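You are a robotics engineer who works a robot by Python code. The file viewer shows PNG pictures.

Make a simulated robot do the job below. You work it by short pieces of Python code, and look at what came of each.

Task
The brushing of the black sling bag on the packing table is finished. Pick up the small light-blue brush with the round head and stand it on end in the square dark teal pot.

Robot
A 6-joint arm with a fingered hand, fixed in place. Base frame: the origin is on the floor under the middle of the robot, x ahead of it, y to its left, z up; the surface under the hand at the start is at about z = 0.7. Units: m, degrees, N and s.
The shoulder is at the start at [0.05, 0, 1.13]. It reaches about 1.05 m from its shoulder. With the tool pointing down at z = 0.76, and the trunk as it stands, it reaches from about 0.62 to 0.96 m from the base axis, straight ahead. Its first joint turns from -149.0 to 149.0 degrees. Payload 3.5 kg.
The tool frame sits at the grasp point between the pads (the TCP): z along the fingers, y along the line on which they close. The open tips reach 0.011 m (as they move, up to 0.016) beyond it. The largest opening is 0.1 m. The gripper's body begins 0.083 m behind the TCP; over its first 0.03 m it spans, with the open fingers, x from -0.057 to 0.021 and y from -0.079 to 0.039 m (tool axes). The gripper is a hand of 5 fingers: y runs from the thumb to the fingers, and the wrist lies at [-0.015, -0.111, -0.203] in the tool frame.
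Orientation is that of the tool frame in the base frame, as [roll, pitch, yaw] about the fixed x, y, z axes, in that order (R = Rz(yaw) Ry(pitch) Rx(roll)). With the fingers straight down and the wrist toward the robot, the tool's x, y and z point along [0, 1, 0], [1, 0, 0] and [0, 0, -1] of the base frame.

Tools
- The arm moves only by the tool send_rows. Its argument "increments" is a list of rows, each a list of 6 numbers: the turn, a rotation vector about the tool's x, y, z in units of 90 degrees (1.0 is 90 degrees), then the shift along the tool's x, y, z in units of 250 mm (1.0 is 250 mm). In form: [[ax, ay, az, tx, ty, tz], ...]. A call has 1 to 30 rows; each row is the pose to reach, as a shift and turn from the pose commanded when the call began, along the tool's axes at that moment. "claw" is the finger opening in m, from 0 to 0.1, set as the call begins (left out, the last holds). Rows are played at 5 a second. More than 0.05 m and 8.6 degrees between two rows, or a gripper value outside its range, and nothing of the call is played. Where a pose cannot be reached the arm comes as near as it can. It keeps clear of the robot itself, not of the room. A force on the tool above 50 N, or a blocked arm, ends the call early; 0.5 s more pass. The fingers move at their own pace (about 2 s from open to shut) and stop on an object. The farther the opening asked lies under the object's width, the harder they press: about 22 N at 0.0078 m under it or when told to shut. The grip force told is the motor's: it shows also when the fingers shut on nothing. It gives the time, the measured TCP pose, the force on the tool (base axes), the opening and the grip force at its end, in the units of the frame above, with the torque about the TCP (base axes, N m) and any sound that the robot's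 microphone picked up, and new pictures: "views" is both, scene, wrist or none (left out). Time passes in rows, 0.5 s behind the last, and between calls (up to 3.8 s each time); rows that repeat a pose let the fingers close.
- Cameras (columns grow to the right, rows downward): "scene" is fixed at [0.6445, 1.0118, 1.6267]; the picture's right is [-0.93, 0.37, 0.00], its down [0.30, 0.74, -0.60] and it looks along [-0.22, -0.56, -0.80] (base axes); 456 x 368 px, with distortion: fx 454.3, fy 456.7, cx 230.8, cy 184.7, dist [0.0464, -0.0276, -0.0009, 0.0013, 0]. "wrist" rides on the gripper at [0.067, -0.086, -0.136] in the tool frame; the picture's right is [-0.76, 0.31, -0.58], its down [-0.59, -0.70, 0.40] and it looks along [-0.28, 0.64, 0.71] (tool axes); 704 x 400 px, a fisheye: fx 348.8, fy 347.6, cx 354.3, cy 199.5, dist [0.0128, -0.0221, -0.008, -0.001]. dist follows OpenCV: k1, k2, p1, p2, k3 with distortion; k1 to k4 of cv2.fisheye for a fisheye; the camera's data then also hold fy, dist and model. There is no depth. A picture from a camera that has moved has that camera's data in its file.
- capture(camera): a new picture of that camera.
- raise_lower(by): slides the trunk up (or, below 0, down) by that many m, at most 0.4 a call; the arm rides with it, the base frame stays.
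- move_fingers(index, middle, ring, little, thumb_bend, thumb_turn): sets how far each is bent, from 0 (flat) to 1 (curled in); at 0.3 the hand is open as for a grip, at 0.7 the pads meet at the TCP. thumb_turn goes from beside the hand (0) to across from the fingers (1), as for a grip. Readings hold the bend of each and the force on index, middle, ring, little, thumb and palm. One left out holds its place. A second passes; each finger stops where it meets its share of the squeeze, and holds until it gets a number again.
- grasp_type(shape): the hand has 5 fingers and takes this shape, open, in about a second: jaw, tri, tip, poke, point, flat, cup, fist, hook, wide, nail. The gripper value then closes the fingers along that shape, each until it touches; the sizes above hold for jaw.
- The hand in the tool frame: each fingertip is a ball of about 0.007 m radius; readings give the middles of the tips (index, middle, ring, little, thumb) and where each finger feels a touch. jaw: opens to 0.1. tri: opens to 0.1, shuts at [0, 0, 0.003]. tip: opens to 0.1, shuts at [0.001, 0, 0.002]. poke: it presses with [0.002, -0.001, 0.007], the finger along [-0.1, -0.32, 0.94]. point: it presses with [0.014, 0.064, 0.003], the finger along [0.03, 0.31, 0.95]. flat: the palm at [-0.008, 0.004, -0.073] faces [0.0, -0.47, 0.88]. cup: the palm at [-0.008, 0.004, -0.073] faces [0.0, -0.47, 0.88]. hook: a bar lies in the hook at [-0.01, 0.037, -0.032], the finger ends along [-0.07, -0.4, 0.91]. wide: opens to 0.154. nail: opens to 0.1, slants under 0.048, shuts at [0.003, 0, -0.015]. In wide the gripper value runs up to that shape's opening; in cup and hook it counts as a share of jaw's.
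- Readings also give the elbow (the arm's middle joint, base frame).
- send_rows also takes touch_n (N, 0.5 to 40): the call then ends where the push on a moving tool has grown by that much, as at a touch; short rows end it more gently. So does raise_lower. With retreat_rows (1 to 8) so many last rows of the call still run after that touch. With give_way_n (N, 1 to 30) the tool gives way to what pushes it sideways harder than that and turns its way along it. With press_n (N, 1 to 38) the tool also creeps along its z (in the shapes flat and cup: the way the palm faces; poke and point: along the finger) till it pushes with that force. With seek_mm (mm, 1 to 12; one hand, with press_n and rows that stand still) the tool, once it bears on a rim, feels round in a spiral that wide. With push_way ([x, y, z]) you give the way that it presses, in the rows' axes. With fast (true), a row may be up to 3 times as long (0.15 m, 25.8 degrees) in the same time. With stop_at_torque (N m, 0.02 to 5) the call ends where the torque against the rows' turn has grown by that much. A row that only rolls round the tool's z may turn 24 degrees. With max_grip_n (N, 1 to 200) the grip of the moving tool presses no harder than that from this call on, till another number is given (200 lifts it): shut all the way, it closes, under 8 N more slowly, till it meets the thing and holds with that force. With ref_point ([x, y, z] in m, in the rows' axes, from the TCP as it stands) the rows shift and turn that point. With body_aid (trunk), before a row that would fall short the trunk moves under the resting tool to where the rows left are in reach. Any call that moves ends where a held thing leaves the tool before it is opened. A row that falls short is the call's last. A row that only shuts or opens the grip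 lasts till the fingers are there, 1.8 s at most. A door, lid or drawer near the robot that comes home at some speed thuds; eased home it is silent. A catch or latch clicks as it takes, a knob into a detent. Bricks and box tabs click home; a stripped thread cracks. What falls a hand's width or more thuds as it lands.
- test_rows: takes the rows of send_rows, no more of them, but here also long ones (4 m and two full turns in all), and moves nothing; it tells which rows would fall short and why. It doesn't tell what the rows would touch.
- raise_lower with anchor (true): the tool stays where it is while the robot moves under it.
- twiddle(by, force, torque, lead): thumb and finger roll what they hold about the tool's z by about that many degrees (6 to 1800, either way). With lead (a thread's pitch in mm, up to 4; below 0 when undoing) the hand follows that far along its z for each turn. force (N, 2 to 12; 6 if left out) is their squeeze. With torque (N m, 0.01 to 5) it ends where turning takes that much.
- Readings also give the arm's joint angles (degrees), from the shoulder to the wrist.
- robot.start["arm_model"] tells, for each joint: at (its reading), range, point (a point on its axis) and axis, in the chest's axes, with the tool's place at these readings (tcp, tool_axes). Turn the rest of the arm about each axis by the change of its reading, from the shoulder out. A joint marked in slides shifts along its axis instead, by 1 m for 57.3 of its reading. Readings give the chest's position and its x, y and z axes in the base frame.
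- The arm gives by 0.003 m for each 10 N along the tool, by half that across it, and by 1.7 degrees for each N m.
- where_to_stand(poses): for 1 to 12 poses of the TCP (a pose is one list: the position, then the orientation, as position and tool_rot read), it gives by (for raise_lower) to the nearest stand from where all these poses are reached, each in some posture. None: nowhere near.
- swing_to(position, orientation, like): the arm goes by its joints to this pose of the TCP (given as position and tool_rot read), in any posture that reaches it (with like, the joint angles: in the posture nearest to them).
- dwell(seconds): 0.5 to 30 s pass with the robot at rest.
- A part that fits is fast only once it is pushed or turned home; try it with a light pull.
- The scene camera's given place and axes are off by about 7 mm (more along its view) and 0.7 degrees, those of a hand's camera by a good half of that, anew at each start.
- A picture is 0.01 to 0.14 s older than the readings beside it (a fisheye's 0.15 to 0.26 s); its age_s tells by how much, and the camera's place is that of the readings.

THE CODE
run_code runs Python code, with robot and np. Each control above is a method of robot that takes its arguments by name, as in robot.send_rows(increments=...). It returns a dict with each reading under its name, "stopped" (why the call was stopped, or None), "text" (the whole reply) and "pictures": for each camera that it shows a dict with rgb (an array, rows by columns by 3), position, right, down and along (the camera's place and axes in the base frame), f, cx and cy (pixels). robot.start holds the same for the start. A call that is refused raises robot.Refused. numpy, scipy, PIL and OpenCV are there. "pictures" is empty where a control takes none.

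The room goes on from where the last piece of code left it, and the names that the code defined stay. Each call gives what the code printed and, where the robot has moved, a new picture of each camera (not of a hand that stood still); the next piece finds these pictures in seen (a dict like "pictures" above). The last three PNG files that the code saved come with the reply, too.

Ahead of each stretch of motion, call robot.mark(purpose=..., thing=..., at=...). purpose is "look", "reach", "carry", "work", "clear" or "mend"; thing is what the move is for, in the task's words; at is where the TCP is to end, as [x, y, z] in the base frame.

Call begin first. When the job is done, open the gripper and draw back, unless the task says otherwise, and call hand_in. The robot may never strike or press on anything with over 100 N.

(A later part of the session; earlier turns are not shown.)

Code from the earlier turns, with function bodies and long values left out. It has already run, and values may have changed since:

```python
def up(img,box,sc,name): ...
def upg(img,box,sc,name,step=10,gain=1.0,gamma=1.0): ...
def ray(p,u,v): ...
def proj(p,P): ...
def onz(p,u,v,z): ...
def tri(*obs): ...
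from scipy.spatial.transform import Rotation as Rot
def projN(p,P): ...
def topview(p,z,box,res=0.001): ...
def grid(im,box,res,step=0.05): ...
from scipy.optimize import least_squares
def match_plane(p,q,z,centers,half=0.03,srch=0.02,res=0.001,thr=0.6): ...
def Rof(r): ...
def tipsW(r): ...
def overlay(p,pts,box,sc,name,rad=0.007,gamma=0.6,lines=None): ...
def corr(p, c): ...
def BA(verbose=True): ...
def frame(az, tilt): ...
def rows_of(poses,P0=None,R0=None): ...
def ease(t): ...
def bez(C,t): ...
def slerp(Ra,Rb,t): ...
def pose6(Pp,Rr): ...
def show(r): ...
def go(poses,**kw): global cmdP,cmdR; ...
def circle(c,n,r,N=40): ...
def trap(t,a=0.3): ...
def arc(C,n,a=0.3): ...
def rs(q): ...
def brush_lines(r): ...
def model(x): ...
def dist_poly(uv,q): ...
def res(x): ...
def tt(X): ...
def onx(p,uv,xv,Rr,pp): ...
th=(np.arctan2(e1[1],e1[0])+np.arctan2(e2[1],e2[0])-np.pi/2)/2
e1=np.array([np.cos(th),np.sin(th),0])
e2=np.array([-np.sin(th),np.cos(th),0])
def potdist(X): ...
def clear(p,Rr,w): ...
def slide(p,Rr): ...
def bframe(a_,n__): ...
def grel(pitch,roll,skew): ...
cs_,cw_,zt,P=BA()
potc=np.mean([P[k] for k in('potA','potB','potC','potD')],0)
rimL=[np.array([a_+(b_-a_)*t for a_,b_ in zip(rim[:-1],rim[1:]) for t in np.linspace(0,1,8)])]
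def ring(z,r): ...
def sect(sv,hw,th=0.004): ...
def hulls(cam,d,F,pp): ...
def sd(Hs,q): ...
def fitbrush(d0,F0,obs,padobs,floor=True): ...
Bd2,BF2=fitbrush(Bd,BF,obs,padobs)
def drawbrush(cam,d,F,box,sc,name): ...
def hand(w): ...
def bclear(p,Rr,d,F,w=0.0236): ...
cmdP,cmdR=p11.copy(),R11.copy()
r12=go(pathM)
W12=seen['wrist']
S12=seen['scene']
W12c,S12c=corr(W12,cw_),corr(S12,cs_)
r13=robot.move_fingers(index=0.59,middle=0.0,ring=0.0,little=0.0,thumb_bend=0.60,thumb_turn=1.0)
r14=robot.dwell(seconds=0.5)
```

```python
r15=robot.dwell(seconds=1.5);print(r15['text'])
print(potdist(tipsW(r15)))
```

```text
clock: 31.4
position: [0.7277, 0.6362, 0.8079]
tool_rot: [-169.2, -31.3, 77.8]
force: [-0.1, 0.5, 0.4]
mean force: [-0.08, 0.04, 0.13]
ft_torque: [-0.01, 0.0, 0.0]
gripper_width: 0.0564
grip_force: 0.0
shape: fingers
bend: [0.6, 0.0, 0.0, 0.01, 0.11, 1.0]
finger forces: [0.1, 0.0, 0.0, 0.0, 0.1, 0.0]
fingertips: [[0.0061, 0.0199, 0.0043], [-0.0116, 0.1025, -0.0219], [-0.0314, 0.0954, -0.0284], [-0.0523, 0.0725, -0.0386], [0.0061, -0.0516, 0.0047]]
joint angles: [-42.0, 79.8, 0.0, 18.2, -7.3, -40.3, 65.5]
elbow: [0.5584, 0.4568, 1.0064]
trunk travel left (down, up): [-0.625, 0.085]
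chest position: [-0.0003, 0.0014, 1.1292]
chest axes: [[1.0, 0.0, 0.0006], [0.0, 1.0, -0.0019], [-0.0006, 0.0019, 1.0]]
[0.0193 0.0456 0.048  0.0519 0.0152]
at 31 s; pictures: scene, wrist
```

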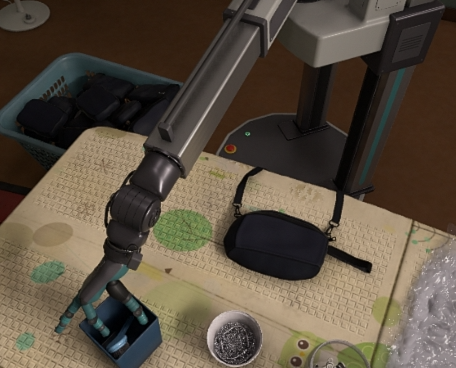

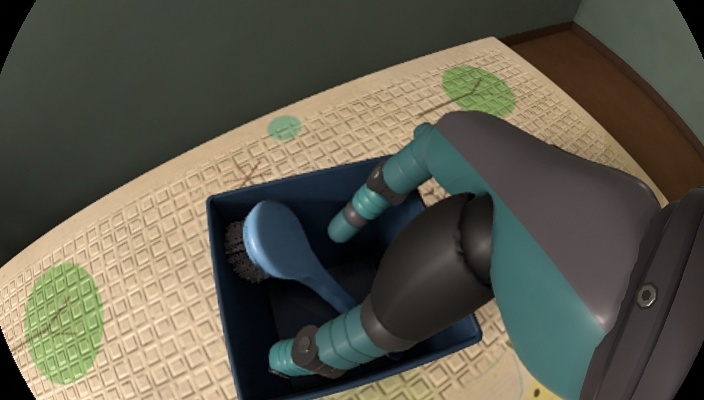

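```python
r16=robot.move_fingers(thumb_bend=0.62);print(r16['text'])
print(potdist(tipsW(r16)))
```

```text
clock: 32.7
position: [0.7277, 0.6362, 0.8079]
tool_rot: [-169.2, -31.3, 77.8]
force: [-1.3, 0.6, 0.4]
mean force: [-0.05, 0.23, 0.08]
ft_torque: [0.0, 0.01, -0.02]
gripper_width: 0.054
grip_force: 0.0
shape: fingers
bend: [0.59, 0.0, 0.0, 0.01, 0.12, 1.0]
finger forces: [0.0, 0.1, 0.0, 0.0, 0.0, 0.0]
fingertips: [[0.0057, 0.021, 0.004], [-0.0116, 0.1025, -0.0219], [-0.0314, 0.0954, -0.0284], [-0.0523, 0.0725, -0.0386], [0.003, -0.048, 0.0061]]
joint angles: [-42.0, 79.8, 0.0, 18.2, -7.3, -40.3, 65.5]
elbow: [0.5584, 0.4568, 1.0064]
trunk travel left (down, up): [-0.625, 0.085]
chest position: [-0.0003, 0.0014, 1.1292]
chest axes: [[1.0, 0.0, 0.0006], [0.0, 1.0, -0.0019], [-0.0006, 0.0019, 1.0]]
[0.0186 0.0456 0.048  0.0519 0.0165]
at 33 s; pictures: scene, wrist
```

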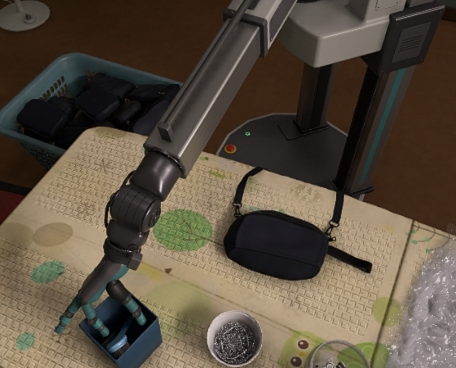

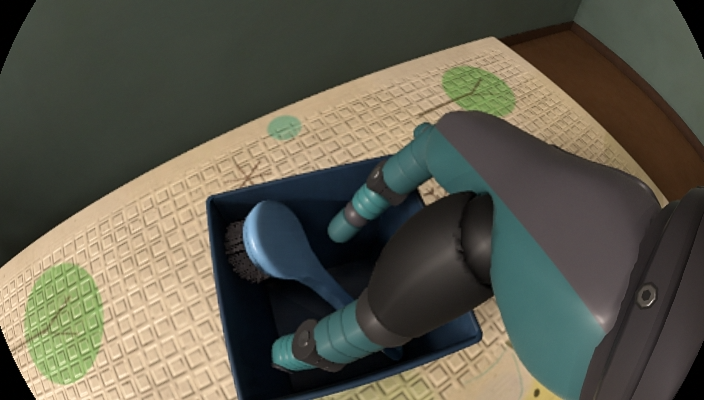

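```python
r17=go([(cmdP,cmdR)],max_grip_n=200)
print(potdist(tipsW(r17)))
```

```text
rows 1 max step 0 0
clock: 33.3
position: [0.7277, 0.6363, 0.8079]
tool_rot: [-169.2, -31.3, 77.8]
force: [0.7, -0.9, -0.2]
mean force: [-0.16, -0.04, 0.11]
ft_torque: [0.01, 0.02, -0.01]
gripper_width: 0.0491
grip_force: 0.0
shape: fingers
bend: [0.59, 0.0, 0.01, 0.01, 0.1, 1.0]
finger forces: [0.0, 0.1, 0.0, 0.0, 0.0, 0.0]
fingertips: [[0.0057, 0.021, 0.004], [-0.0116, 0.1025, -0.0219], [-0.0328, 0.0935, -0.0266], [-0.0523, 0.0725, -0.0386], [-0.0032, -0.0416, 0.0061]]
joint angles: [-42.0, 79.8, 0.0, 18.2, -7.3, -40.3, 65.5]
elbow: [0.5584, 0.4568, 1.0064]
joints allow a turn about the tool's z of: [10.0, -30.0]
trunk travel left (down, up): [-0.625, 0.085]
chest position: [-0.0003, 0.0014, 1.1292]
chest axes: [[1.0, 0.0, 0.0006], [0.0, 1.0, -0.0019], [-0.0006, 0.0019, 1.0]]
[0.0186 0.0455 0.0465 0.0518 0.0181]
at 33 s; pictures: scene, wrist
```

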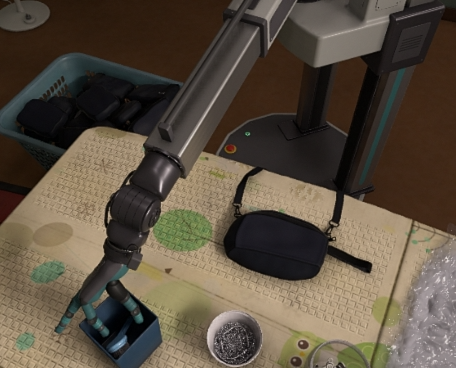

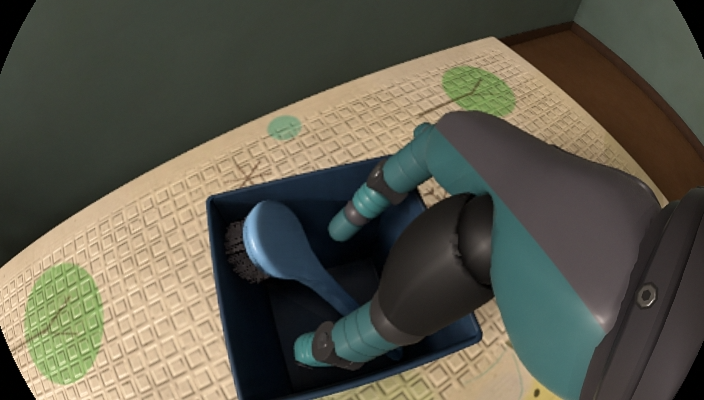

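```python
r18=robot.dwell(seconds=1.5);print(r18['text'])
print(potdist(tipsW(r18)))
```

```text
clock: 34.8
position: [0.7277, 0.6362, 0.8079]
tool_rot: [-169.2, -31.3, 77.8]
force: [-1.2, -0.5, -0.2]
mean force: [0.05, 0.1, -0.4]
ft_torque: [-0.01, -0.01, 0.0]
gripper_width: 0.0503
grip_force: 0.1
shape: fingers
bend: [0.59, 0.0, 0.01, 0.01, 0.1, 1.0]
finger forces: [0.1, 0.1, 0.0, 0.0, 0.0, 0.0]
fingertips: [[0.0057, 0.021, 0.004], [-0.0116, 0.1025, -0.0219], [-0.0328, 0.0935, -0.0266], [-0.0523, 0.0725, -0.0386], [-0.0039, -0.0432, 0.0055]]
joint angles: [-42.0, 79.8, 0.0, 18.2, -7.3, -40.3, 65.5]
elbow: [0.5584, 0.4568, 1.0064]
trunk travel left (down, up): [-0.625, 0.085]
chest position: [-0.0003, 0.0014, 1.1292]
chest axes: [[1.0, 0.0, 0.0006], [0.0, 1.0, -0.0019], [-0.0006, 0.0019, 1.0]]
[0.0186 0.0456 0.0466 0.0519 0.0163]
at 35 s; pictures: scene, wrist
```

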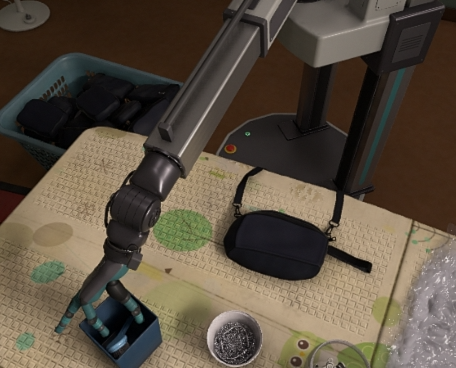

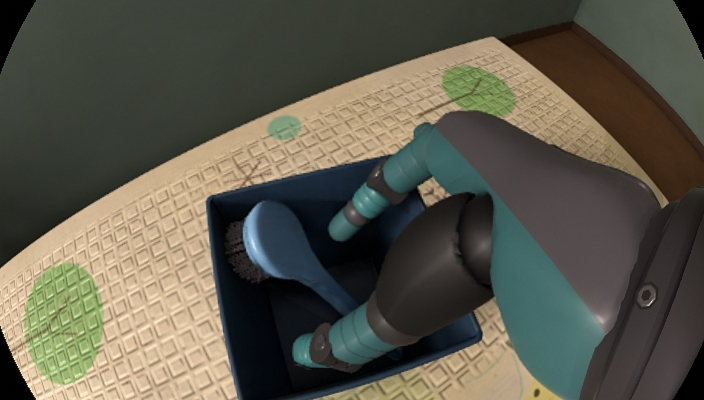

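```python
r19=robot.move_fingers(thumb_bend=0.75,thumb_turn=0.96);print(r19['text'])
print(potdist(tipsW(r19)))
```

```text
clock: 36.1
position: [0.7277, 0.6362, 0.8079]
tool_rot: [-169.2, -31.3, 77.8]
force: [1.1, -0.1, -0.7]
mean force: [0.18, 0.07, 0.2]
ft_torque: [-0.01, -0.02, 0.01]
gripper_width: 0.0307
grip_force: 0.0
shape: fingers
bend: [0.59, 0.0, 0.01, 0.01, 0.11, 1.0]
finger forces: [0.0, 0.0, 0.0, 0.0, 0.0, 0.0]
fingertips: [[0.0057, 0.021, 0.004], [-0.0116, 0.1025, -0.0219], [-0.0328, 0.0935, -0.0266], [-0.0523, 0.0725, -0.0386], [0.0025, -0.0238, 0.0081]]
joint angles: [-42.0, 79.8, 0.0, 18.2, -7.3, -40.3, 65.5]
elbow: [0.5584, 0.4568, 1.0064]
trunk travel left (down, up): [-0.625, 0.085]
chest position: [-0.0003, 0.0014, 1.1292]
chest axes: [[1.0, 0.0, 0.0006], [0.0, 1.0, -0.0019], [-0.0006, 0.0019, 1.0]]
[0.0186 0.0456 0.0466 0.0519 0.0326]
at 36 s; pictures: scene, wrist
```

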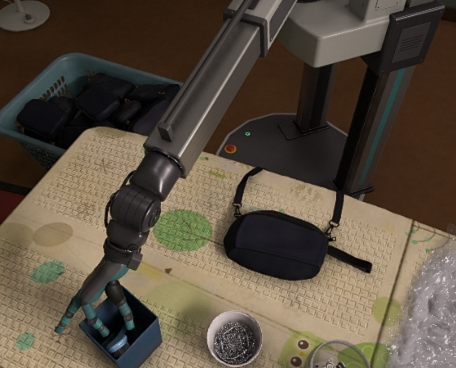

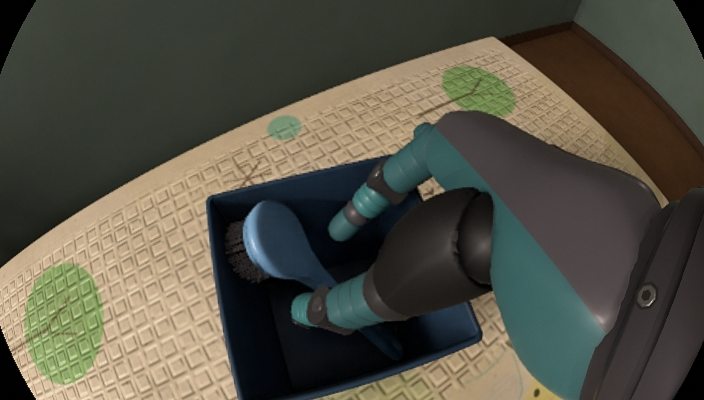

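```python
W19=robot.capture(camera='wrist')['pictures']['wrist'];S19=robot.capture(camera='scene')['pictures']['scene'];W19c,S19c=corr(W19,cw_),corr(S19,cs_)
R19=Rof(r19);p19=np.array(r19['position'])
def hand(w):
    dl=(0.0307-w)/2
    it=[0.0058,0.021-dl,0.004];idp=[0.0058,0.0256-dl*0.9,-0.0087];ip=[0.0094,0.0304-dl*0.55,-0.033];im=[0.009,0.028,-0.078]
    tt_=[0.003,-0.0238+dl,0.009];ti=[0.003,-0.027+dl*0.8,-0.011];tm=[0.002,-0.025+dl*0.45,-0.044];tc=[0,-0.022,-0.09];tmid=[0,-0.023+dl*0.2,-0.065]
    mm=np.array([-0.010,0.032,-0.08]);rm=np.array([-0.028,0.026,-0.084]);lm=np.array([-0.047,0.014,-0.09])
    C=[('it',it,idp,.007),('im',idp,ip,.008),('ip',ip,im,.0085),('mid',mm,[-0.0116,0.1025,-0.0219],.0085),('ring',rm,[-0.032,0.094,-0.027],.008),('lit',lm,[-0.0523,0.0725,-0.0386],.008),
       ('tt',tt_,ti,.008),('tm',ti,tm,.0085),('tM',tm,tm,.0105),('tc',tmid,tc,.013),('palm',lm+[0,-0.008,-0.002],[-0.045,-0.045,-0.118],.013),('palm2',lm+[0,-0.008,-0.002],[0,0.015,-0.085],.013)]
    N=[];X=[];Rd=[]
    for nme,a_,b_,r_ in C:
        for t in np.linspace(0,1,15): N.append(nme);X.append(np.array(a_)*(1-t)+np.array(b_)*t);Rd.append(r_)
    return N,np.array(X),np.array(Rd)
HM={}
pin=np.array([0.0045,0.0005,0.0025])
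Gm=Bd2-0.030*BF2[:,0]-R19@pin
print(Gm,slide(Gm,R19))
for t in np.linspace(0,1,6):
    q=p19+(Gm-p19)*t;print(q,clear(q,R19,0.0307),bclear(q,R19,Bd2,BF2,0.0307))
N,X,Rd=hand(0.0307)
overlay(S19c,list(p19+X[::7]@R19.T),(45,255,175,368),9,'b.png',gamma=0.45,rad=0.008)
drawbrush(W19c,Bd2,BF2,(195,140,495,400),4,'a.png')
```

```text
[0.7266 0.6464 0.7866] 18.662230669054125
[0.7277 0.6362 0.8079] (np.float64(0.006996043430109317), 'ip') (0.0109, 'tt')
[0.7275 0.6382 0.8036] (np.float64(0.00642813680824216), 'ip') (0.0096, 'it')
[0.7273 0.6403 0.7994] (np.float64(0.006010590198196081), 'ip') (0.007, 'it')
[0.727  0.6423 0.7951] (np.float64(0.005494054471826309), 'ip') (0.0054, 'it')
[0.7268 0.6444 0.7909] (np.float64(0.005011188337809402), 'ip') (0.005, 'it')
[0.7266 0.6464 0.7866] (np.float64(0.004058961241314798), 'ip') (0.0056, 'it')
at 36 s; pictures: b.png, a.png
```

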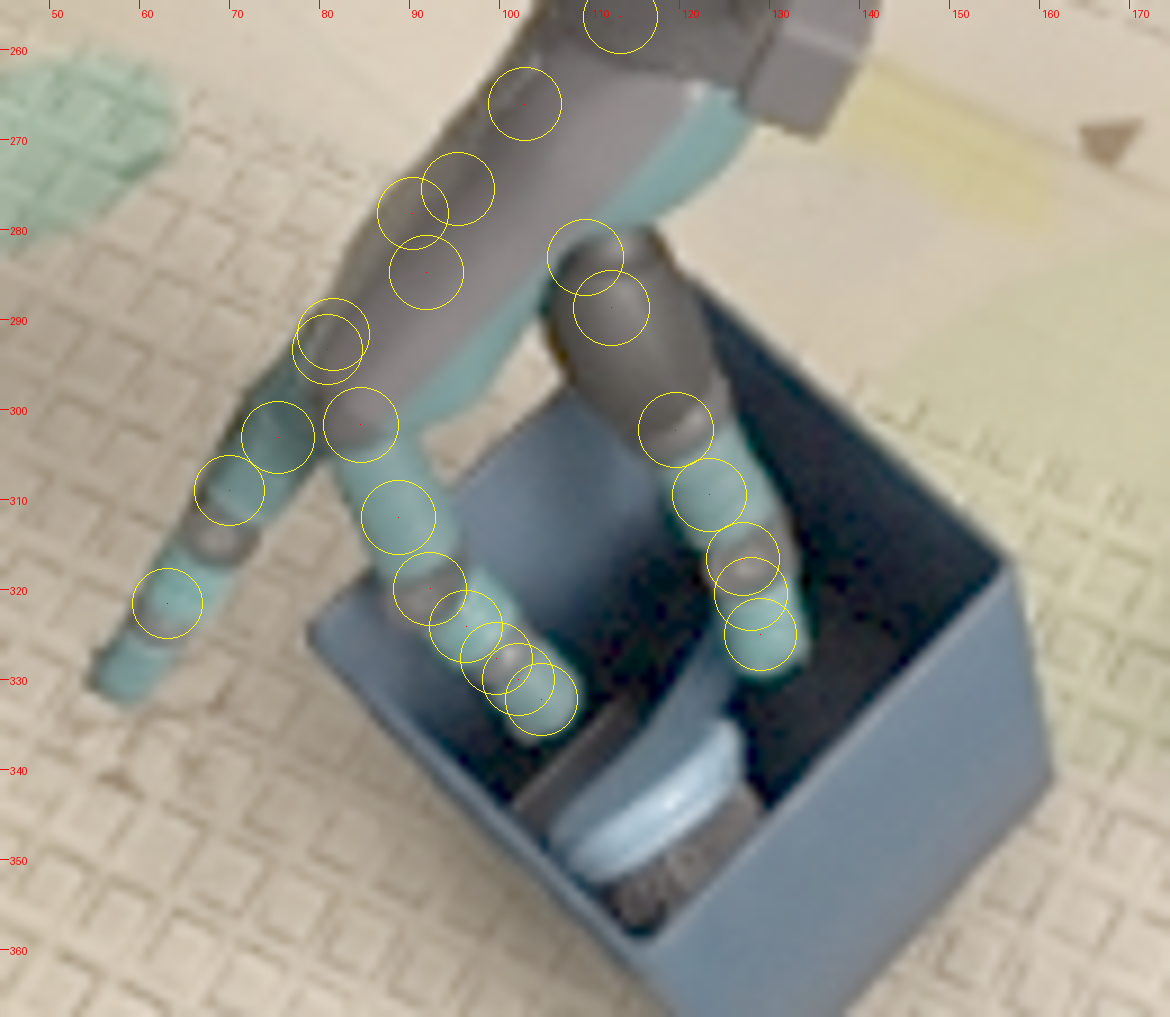

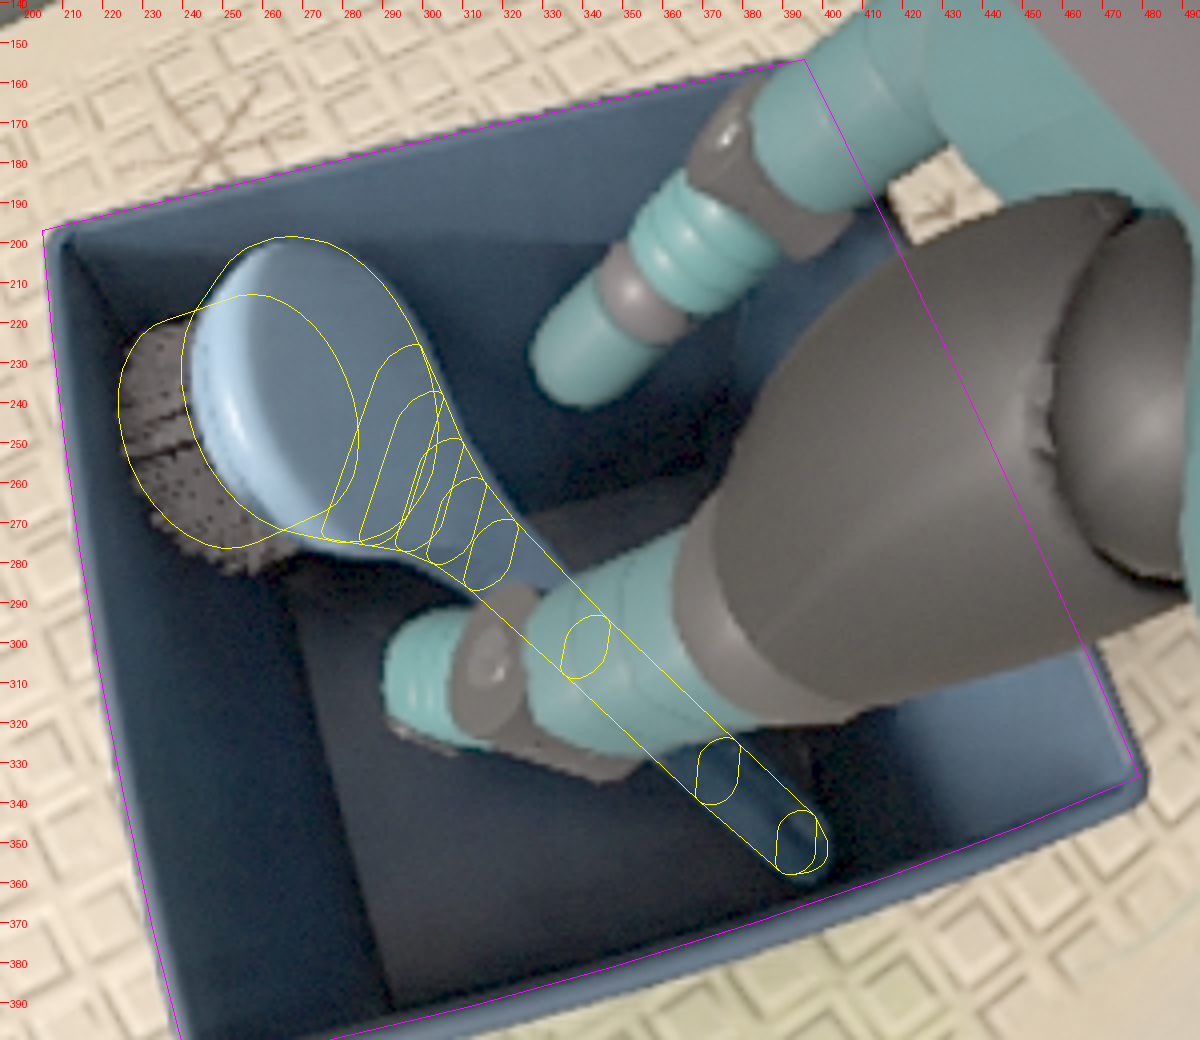

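```python
cmdP,cmdR=p19.copy(),R19.copy();n=6
robot.mark(purpose='mend',thing='small light-blue brush',at=[float(v) for v in Gm])
r20=go([(p19+(Gm-p19)*trap(i/n,0.25),R19) for i in range(1,n+1)],touch_n=2.5)
R20=Rof(r20);p20=np.array(r20['position']);print('neck in tool',R20.T@(Bd2-0.030*BF2[:,0]-p20))
W20=robot.capture(camera='wrist')['pictures']['wrist'];S20=robot.capture(camera='scene')['pictures']['scene'];W20c,S20c=corr(W20,cw_),corr(S20,cs_)
drawbrush(W20c,Bd2,BF2,(195,120,495,400),4,'a.png')
drawbrush(S20c,Bd2,BF2,(55,270,175,368),9,'b.png')
```

```text
rows 6 max step 0.0052 0
clock: 37.6
position: [0.7272, 0.6474, 0.786]
tool_rot: [-169.2, -31.3, 77.8]
force: [-0.6, 0.4, 0.2]
ft_torque: [-0.03, -0.01, 0.03]
gripper_width: 0.0318
grip_force: 0.0
shape: fingers
bend: [0.59, 0.0, 0.01, 0.01, 0.1, 1.0]
finger forces: [0.1, 0.0, 0.1, 0.1, 0.0, 0.0]
fingertips: [[0.0057, 0.021, 0.004], [-0.0116, 0.1025, -0.0219], [-0.0328, 0.0935, -0.0266], [-0.0523, 0.0725, -0.0386], [0.0022, -0.0244, 0.0077]]
joint angles: [-42.6, 78.3, 0.0, 18.7, -8.1, -39.0, 66.8]
elbow: [0.5623, 0.4678, 0.9876]
joints allow a turn about the tool's z of: [0.0, -30.0]
trunk travel left (down, up): [-0.625, 0.085]
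chest position: [-0.0003, 0.0015, 1.1292]
chest axes: [[1.0, 0.0, 0.0006], [0.0, 1.0, -0.0019], [-0.0006, 0.0019, 1.0]]
neck in tool [ 0.0039 -0.0001  0.0015]
at 38 s; pictures: scene, wrist, a.png, b.png
```

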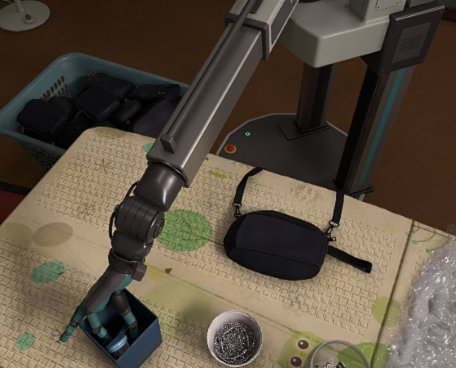

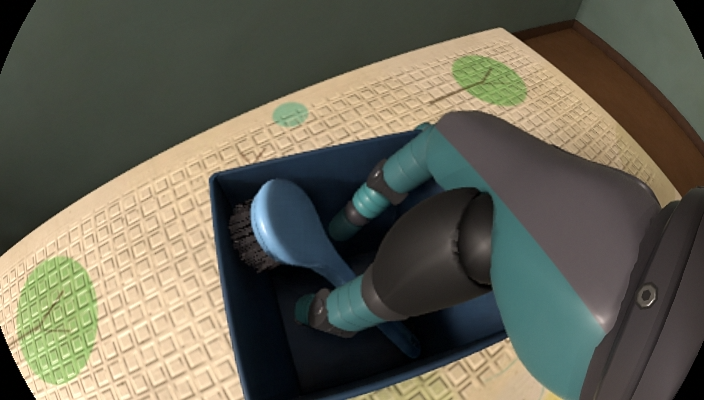

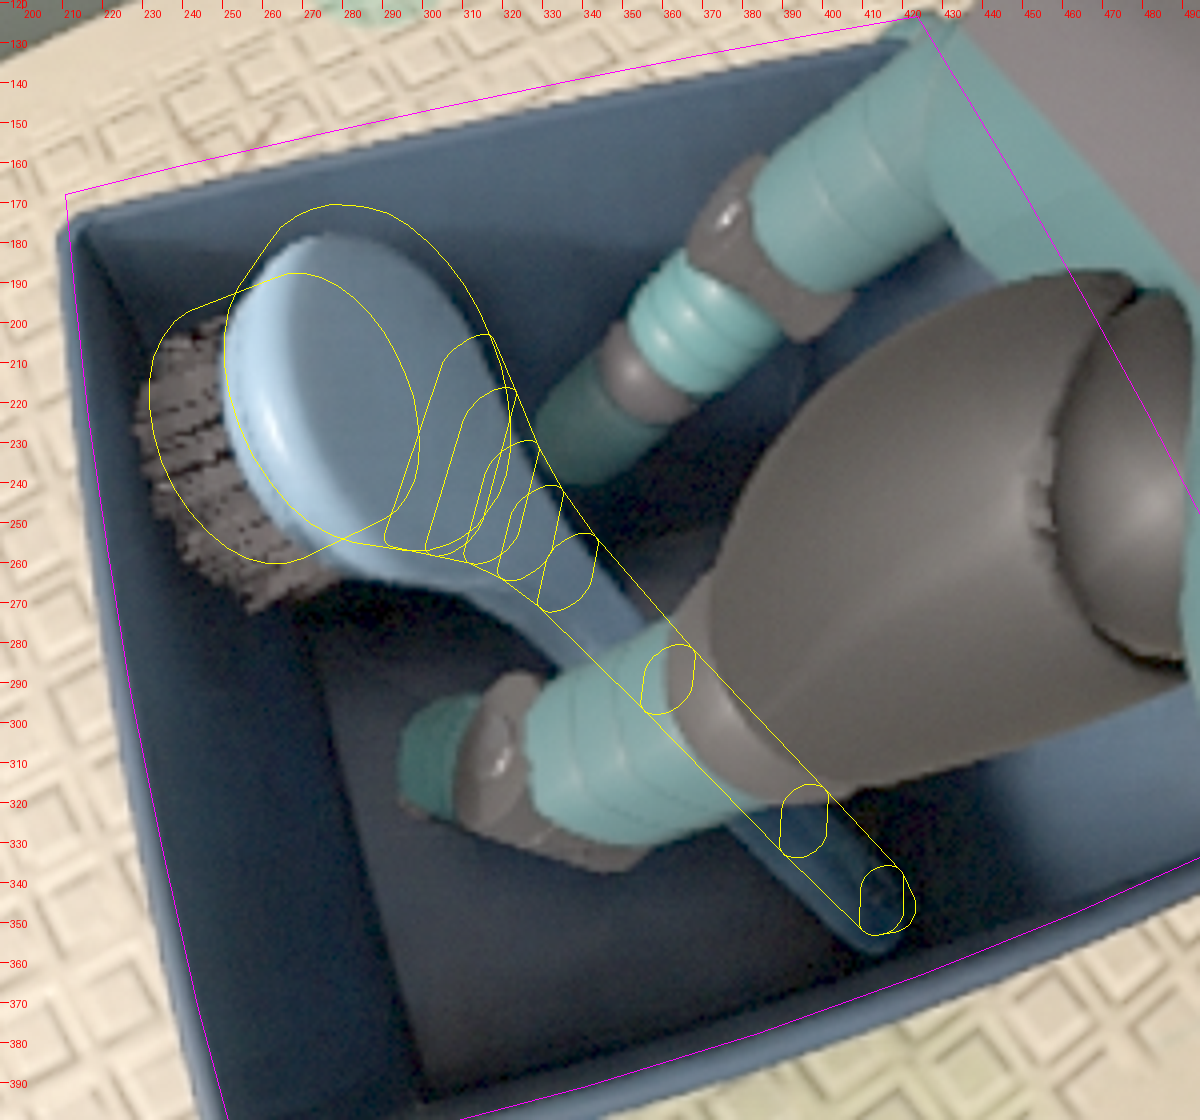

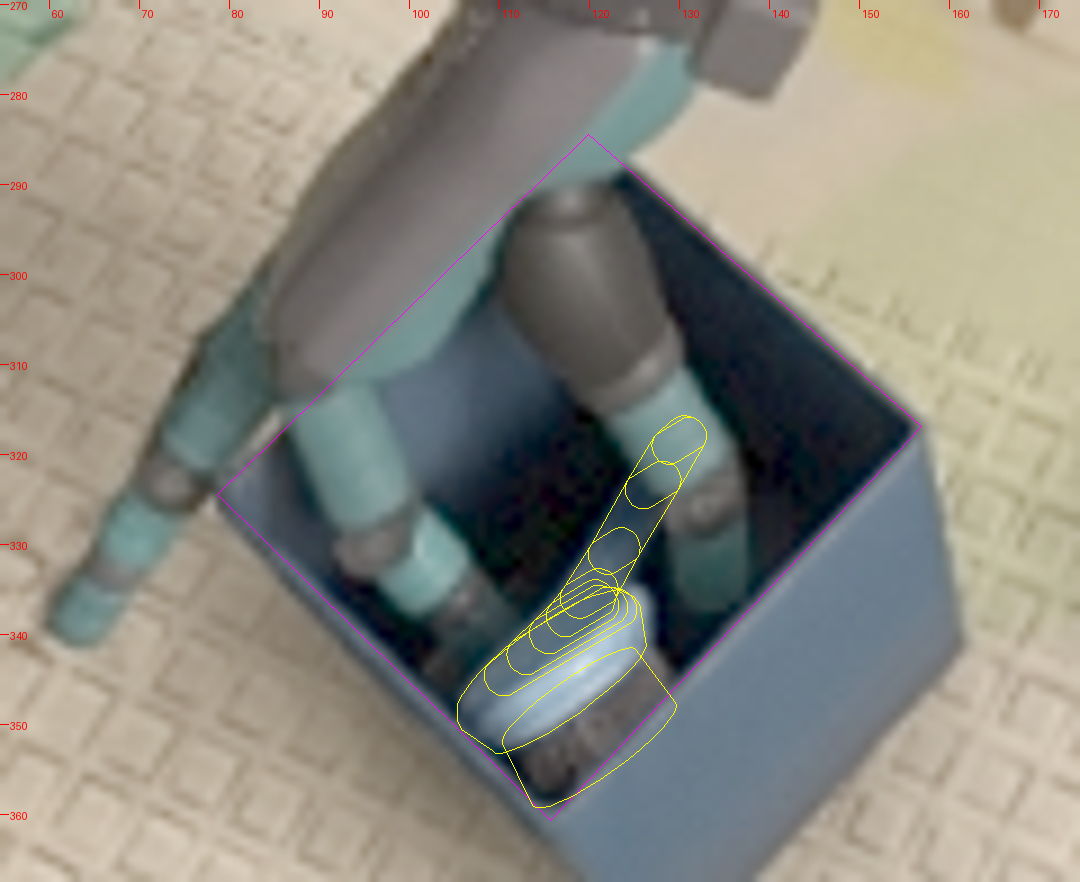

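```python
r21=robot.move_fingers(index=0.685,thumb_bend=0.855,thumb_turn=0.95);print(r21['text'])
```

```text
clock: 38.9
position: [0.7272, 0.6474, 0.7862]
tool_rot: [-169.2, -31.3, 77.8]
force: [-0.2, -0.3, -0.1]
mean force: [-0.02, -0.01, 0.11]
ft_torque: [-0.02, 0.01, -0.02]
gripper_width: 0.0104
grip_force: 1.3
shape: fingers
bend: [0.69, 0.0, 0.01, 0.01, 0.06, 1.0]
finger forces: [1.2, 0.0, 0.0, 0.0, 1.3, 0.0]
fingertips: [[0.0056, 0.0092, 0.0035], [-0.0116, 0.1025, -0.0219], [-0.0328, 0.0935, -0.0266], [-0.0523, 0.0725, -0.0386], [0.0057, -0.0152, 0.007]]
touch: [[0.0069, 0.0041, -0.0005], -, -, -, [0.0049, -0.0108, 0.002]]
joint angles: [-42.6, 78.4, 0.0, 18.7, -8.1, -39.0, 66.8]
elbow: [0.5623, 0.4678, 0.9876]
trunk travel left (down, up): [-0.625, 0.085]
chest position: [-0.0003, 0.0015, 1.1292]
chest axes: [[1.0, 0.0, 0.0005], [0.0, 1.0, -0.0019], [-0.0005, 0.0019, 1.0]]
at 39 s; pictures: scene, wrist
```

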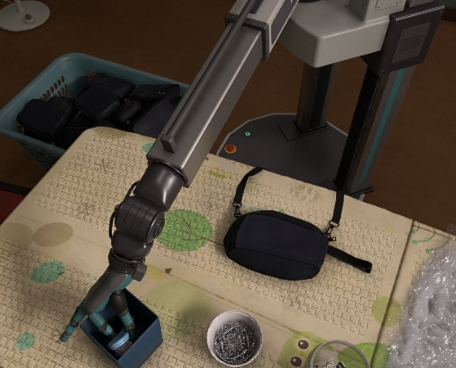

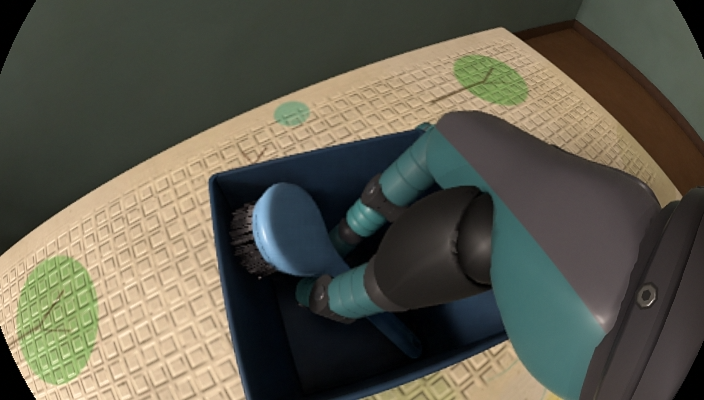

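```python
r22=robot.move_fingers(index=0.705,thumb_bend=0.89,thumb_turn=0.95);print(r22['text'])
W22=robot.capture(camera='wrist')['pictures']['wrist'];S22=robot.capture(camera='scene')['pictures']['scene'];W22c,S22c=corr(W22,cw_),corr(S22,cs_)
upg(W22['rgb'],(205,150,455,400),5,'a.png',gamma=0.5)
upg(S22['rgb'],(75,290,165,368),12,'b.png',gamma=0.45)
```

```text
clock: 40.2
position: [0.7271, 0.6473, 0.7862]
tool_rot: [-169.2, -31.3, 77.8]
force: [0.5, 0.5, -0.3]
mean force: [0.29, -0.12, -0.04]
ft_torque: [-0.02, -0.02, -0.02]
gripper_width: 0.0094
grip_force: 3.8
shape: fingers
bend: [0.68, 0.0, 0.01, 0.01, 0.05, 1.0]
finger forces: [3.7, 0.1, 0.1, 0.0, 3.8, 0.0]
fingertips: [[0.0073, 0.0105, 0.0023], [-0.0116, 0.1025, -0.0219], [-0.0328, 0.0935, -0.0266], [-0.0523, 0.0725, -0.0386], [0.0057, -0.0141, 0.0074]]
touch: [[0.0073, 0.0056, -0.0009], -, -, -, [0.0054, -0.0094, 0.0033]]
joint angles: [-42.6, 78.4, 0.0, 18.7, -8.1, -39.0, 66.8]
elbow: [0.5623, 0.4678, 0.9876]
trunk travel left (down, up): [-0.625, 0.085]
chest position: [-0.0003, 0.0014, 1.1292]
chest axes: [[1.0, 0.0, 0.0006], [0.0, 1.0, -0.0019], [-0.0006, 0.0019, 1.0]]
at 40 s; pictures: scene, wrist, a.png, b.png
```

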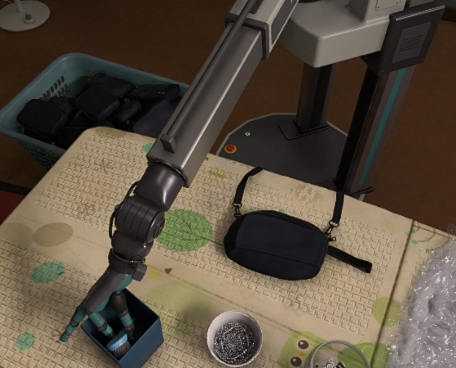

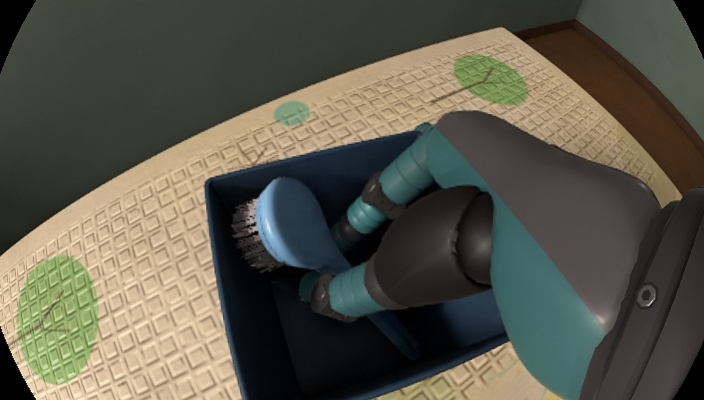

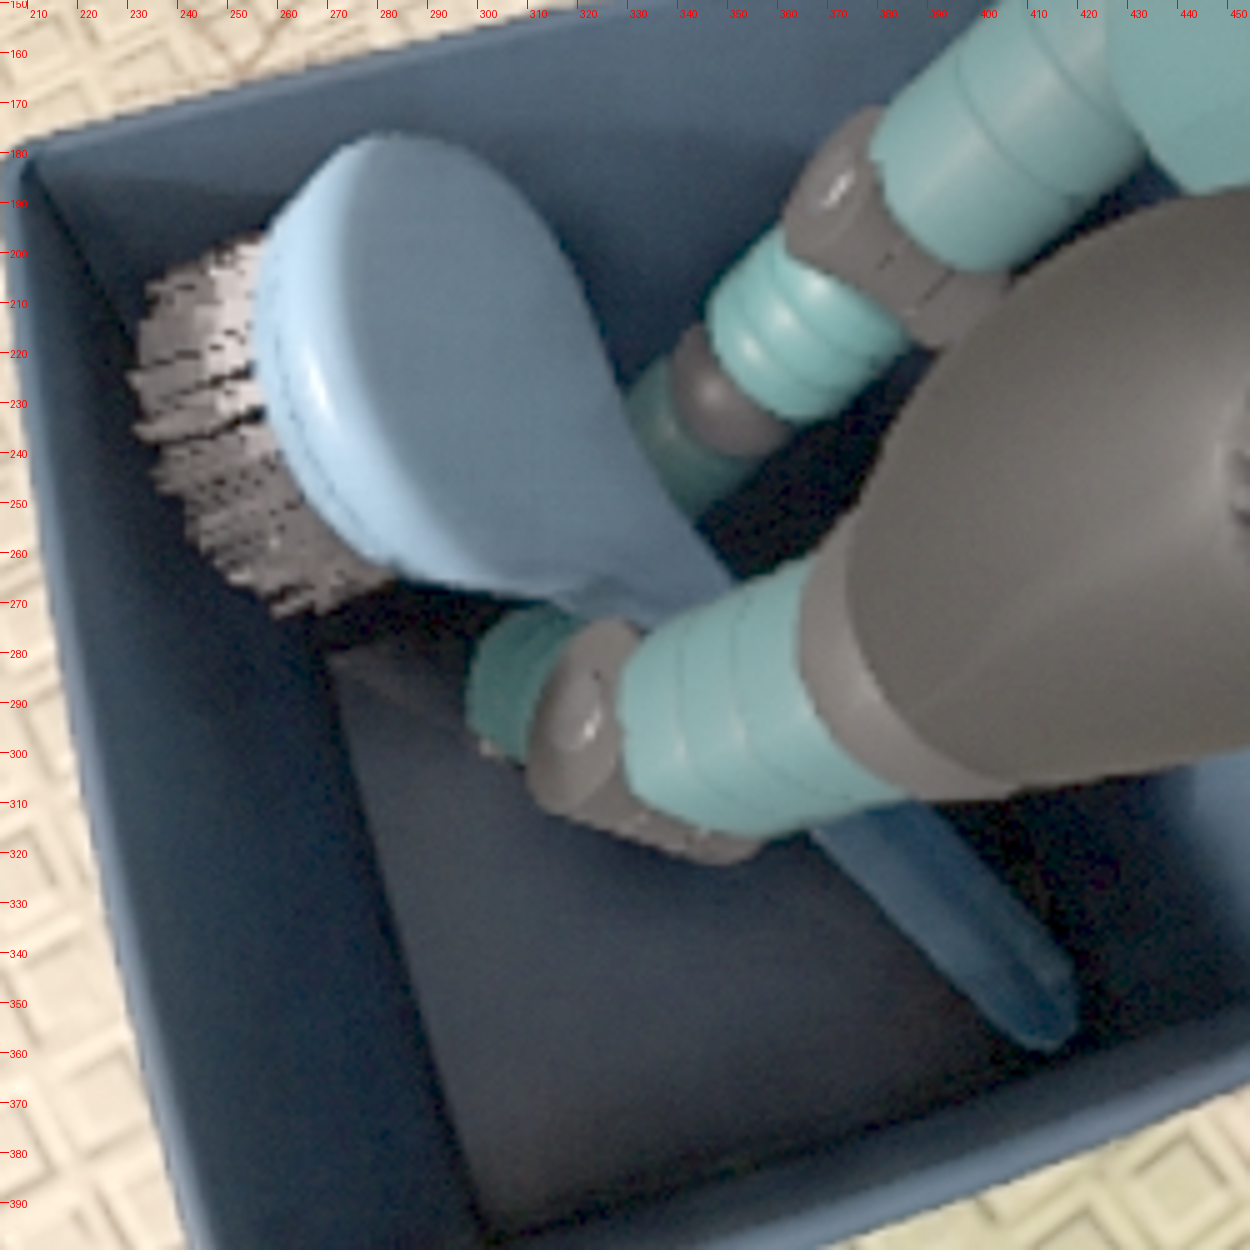

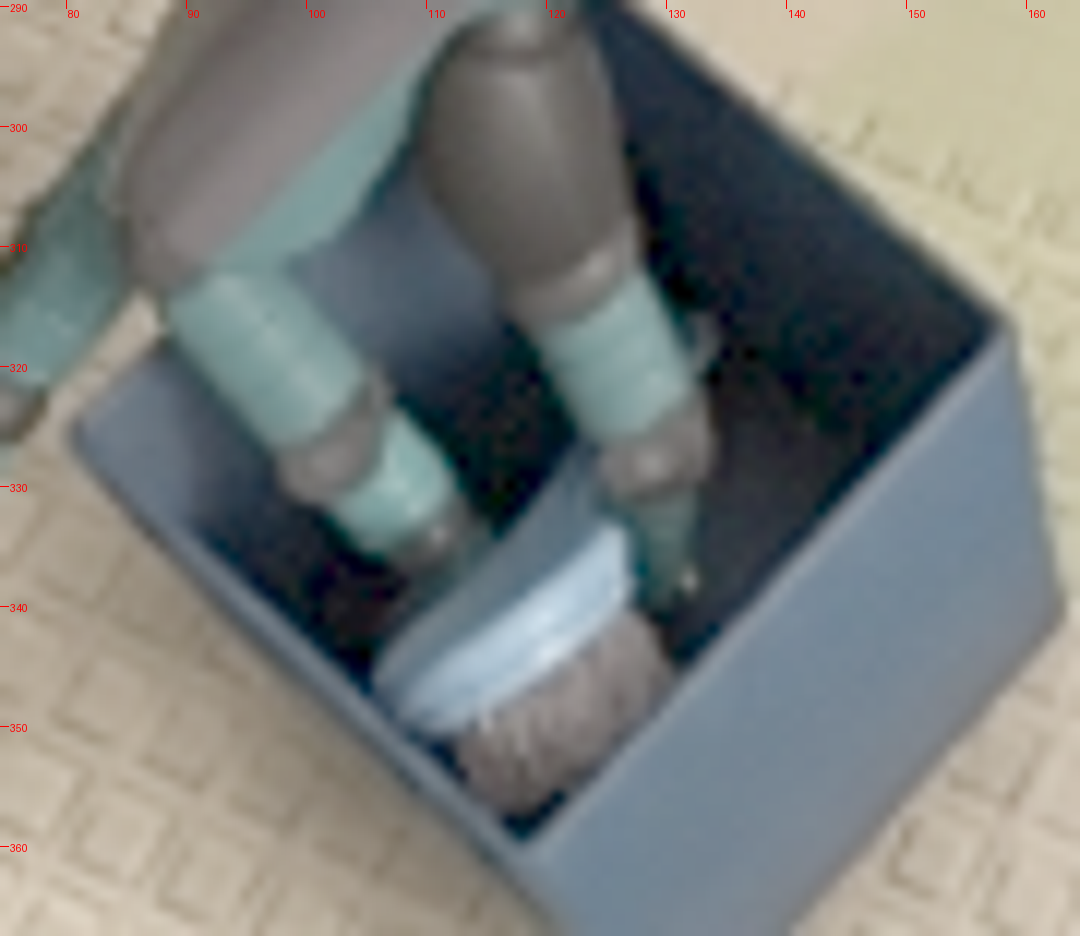

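```python
def fitpot(obs):
    # obs: (cam, corner index 0..3 = A,B,C,D, u, v, sigma), as differences to the first scene picture's picks
    base=np.array([P[k] for k in('potA','potB','potC','potD')]);c0=base.mean(0)
    def cor(x): return (base-c0)@Rot.from_euler('z',x[2]).as_matrix().T+c0+[x[0],x[1],0]
    o=least_squares(lambda x:np.concatenate([(projN(c,cor(x)[i])-(u_,v_))/sg for c,i,u_,v_,sg in obs]),np.zeros(3))
    print('pot shift',o.x[:2],np.degrees(o.x[2]),np.round(o.fun,1));return cor(o.x),o.x[2]
def setpot(cn,yaw):
    global potc,e1,e2,rimL
    potc=cn.mean(0);t=th+yaw;e1=np.array([np.cos(t),np.sin(t),0]);e2=np.array([-np.sin(t),np.cos(t),0])
    rim=list(cn)+[cn[0]];rimL=[np.array([a_+(b_-a_)*t for a_,b_ in zip(rim[:-1],rim[1:]) for t in np.linspace(0,1,8)])]
# the wrist camera's fit is 3 px high near the fingertips: take that out for close work
def wnear(p):
    q=corr(p,cw_);q['cy']=q['cy']+2.5;return q
W22c=wnear(W22)
cn,yaw=fitpot([(S22c,3,80.2,325,0.7),(S22c,1,159,316.5,0.7),(S22c,2,118,360.7,0.7),(W22c,2,203.5,180,2)]);setpot(cn,yaw)
obs=[(W22c,[(255,213),(257,196),(266,183),(274,177.5),(284,176),(298,180),(310,190),(320,206),(327,226),(335,241),(344,255),(351,265),(259,234),(266,249),(280,262),(295,267),(313,269.5),(332,275),(367,316),(385,335),(404,354),(413,359.7),(420,351),(415,338),(402,324),(388,310)],1.2),
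     (S22c,[(105.3,346),(107,349.5),(111,350.7),(127,336),(125.5,333.3),(109,341),(114,337),(118.5,332),(122,327),(120,345.5),(134.3,318.5)],0.6)]
padobs=[(W22c,[(234,206),(231,226),(236,246),(250,265),(262,272)],2.5)]
Bd3,BF3=fitbrush(Bd2,BF2,obs,padobs)
R22=Rof(r22);p22=np.array(r22['position'])
Dh=R22.T@(Bd3-p22);Fh=R22.T@BF3
print(Bd3,BF3,'lean',np.degrees(np.arccos(BF3[2,0])));print('in hand',Dh,Fh,'neck',Dh-0.03*Fh[:,0])
tl=Bd3-0.134*BF3[:,0];print('tail',(tl-potc)@e1,(tl-potc)@e2,tl[2],'head',(Bd3-potc)@e1,(Bd3-potc)@e2)
drawbrush(W22c,Bd3,BF3,(195,140,495,400),4,'a.png');drawbrush(S22c,Bd3,BF3,(70,275,175,368),9,'b.png')
```

```text
pot shift [-0.0033  0.0013] 0.9674731769581877 [ 0.5  0.1 -0.2 -0.3  0.7 -0.2  0.1 -1. ]
cost 15.407294115464442 [-1.1  0.4  0.9  0.3 -0.4 -0.5  0.1  0.6 -0.6  0.7  1.2  0.9 -1.   0.1
  0.9  2.1  1.5 -2.6  0.5  0.4  0.2  0.3 -1.3  0.8  0.5 -0.3  1.6  2.2
  0.8  0.  -0.5  0.5  0.   0.5  0.5 -0.1  0.3  1.5  1.   1.   1.3  2.
  0.2]
[0.7311 0.667  0.8124] [[ 0.2127  0.9535 -0.2134]
 [ 0.5876  0.0496  0.8076]
 [ 0.7807 -0.2972 -0.5498]] lean 38.679324472278644
in hand [ 0.0308 -0.0025 -0.0117] [[ 0.9348  0.0592  0.3503]
 [ 0.0176  0.9771 -0.212 ]
 [-0.3549  0.2043  0.9123]] neck [ 0.0027 -0.003  -0.0011]
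tail -0.037253146214740795 -0.038105870150780784 0.7078084120756148 head 0.026595544558652952 0.016083904650593357
at 40 s; pictures: a.png, b.png
```

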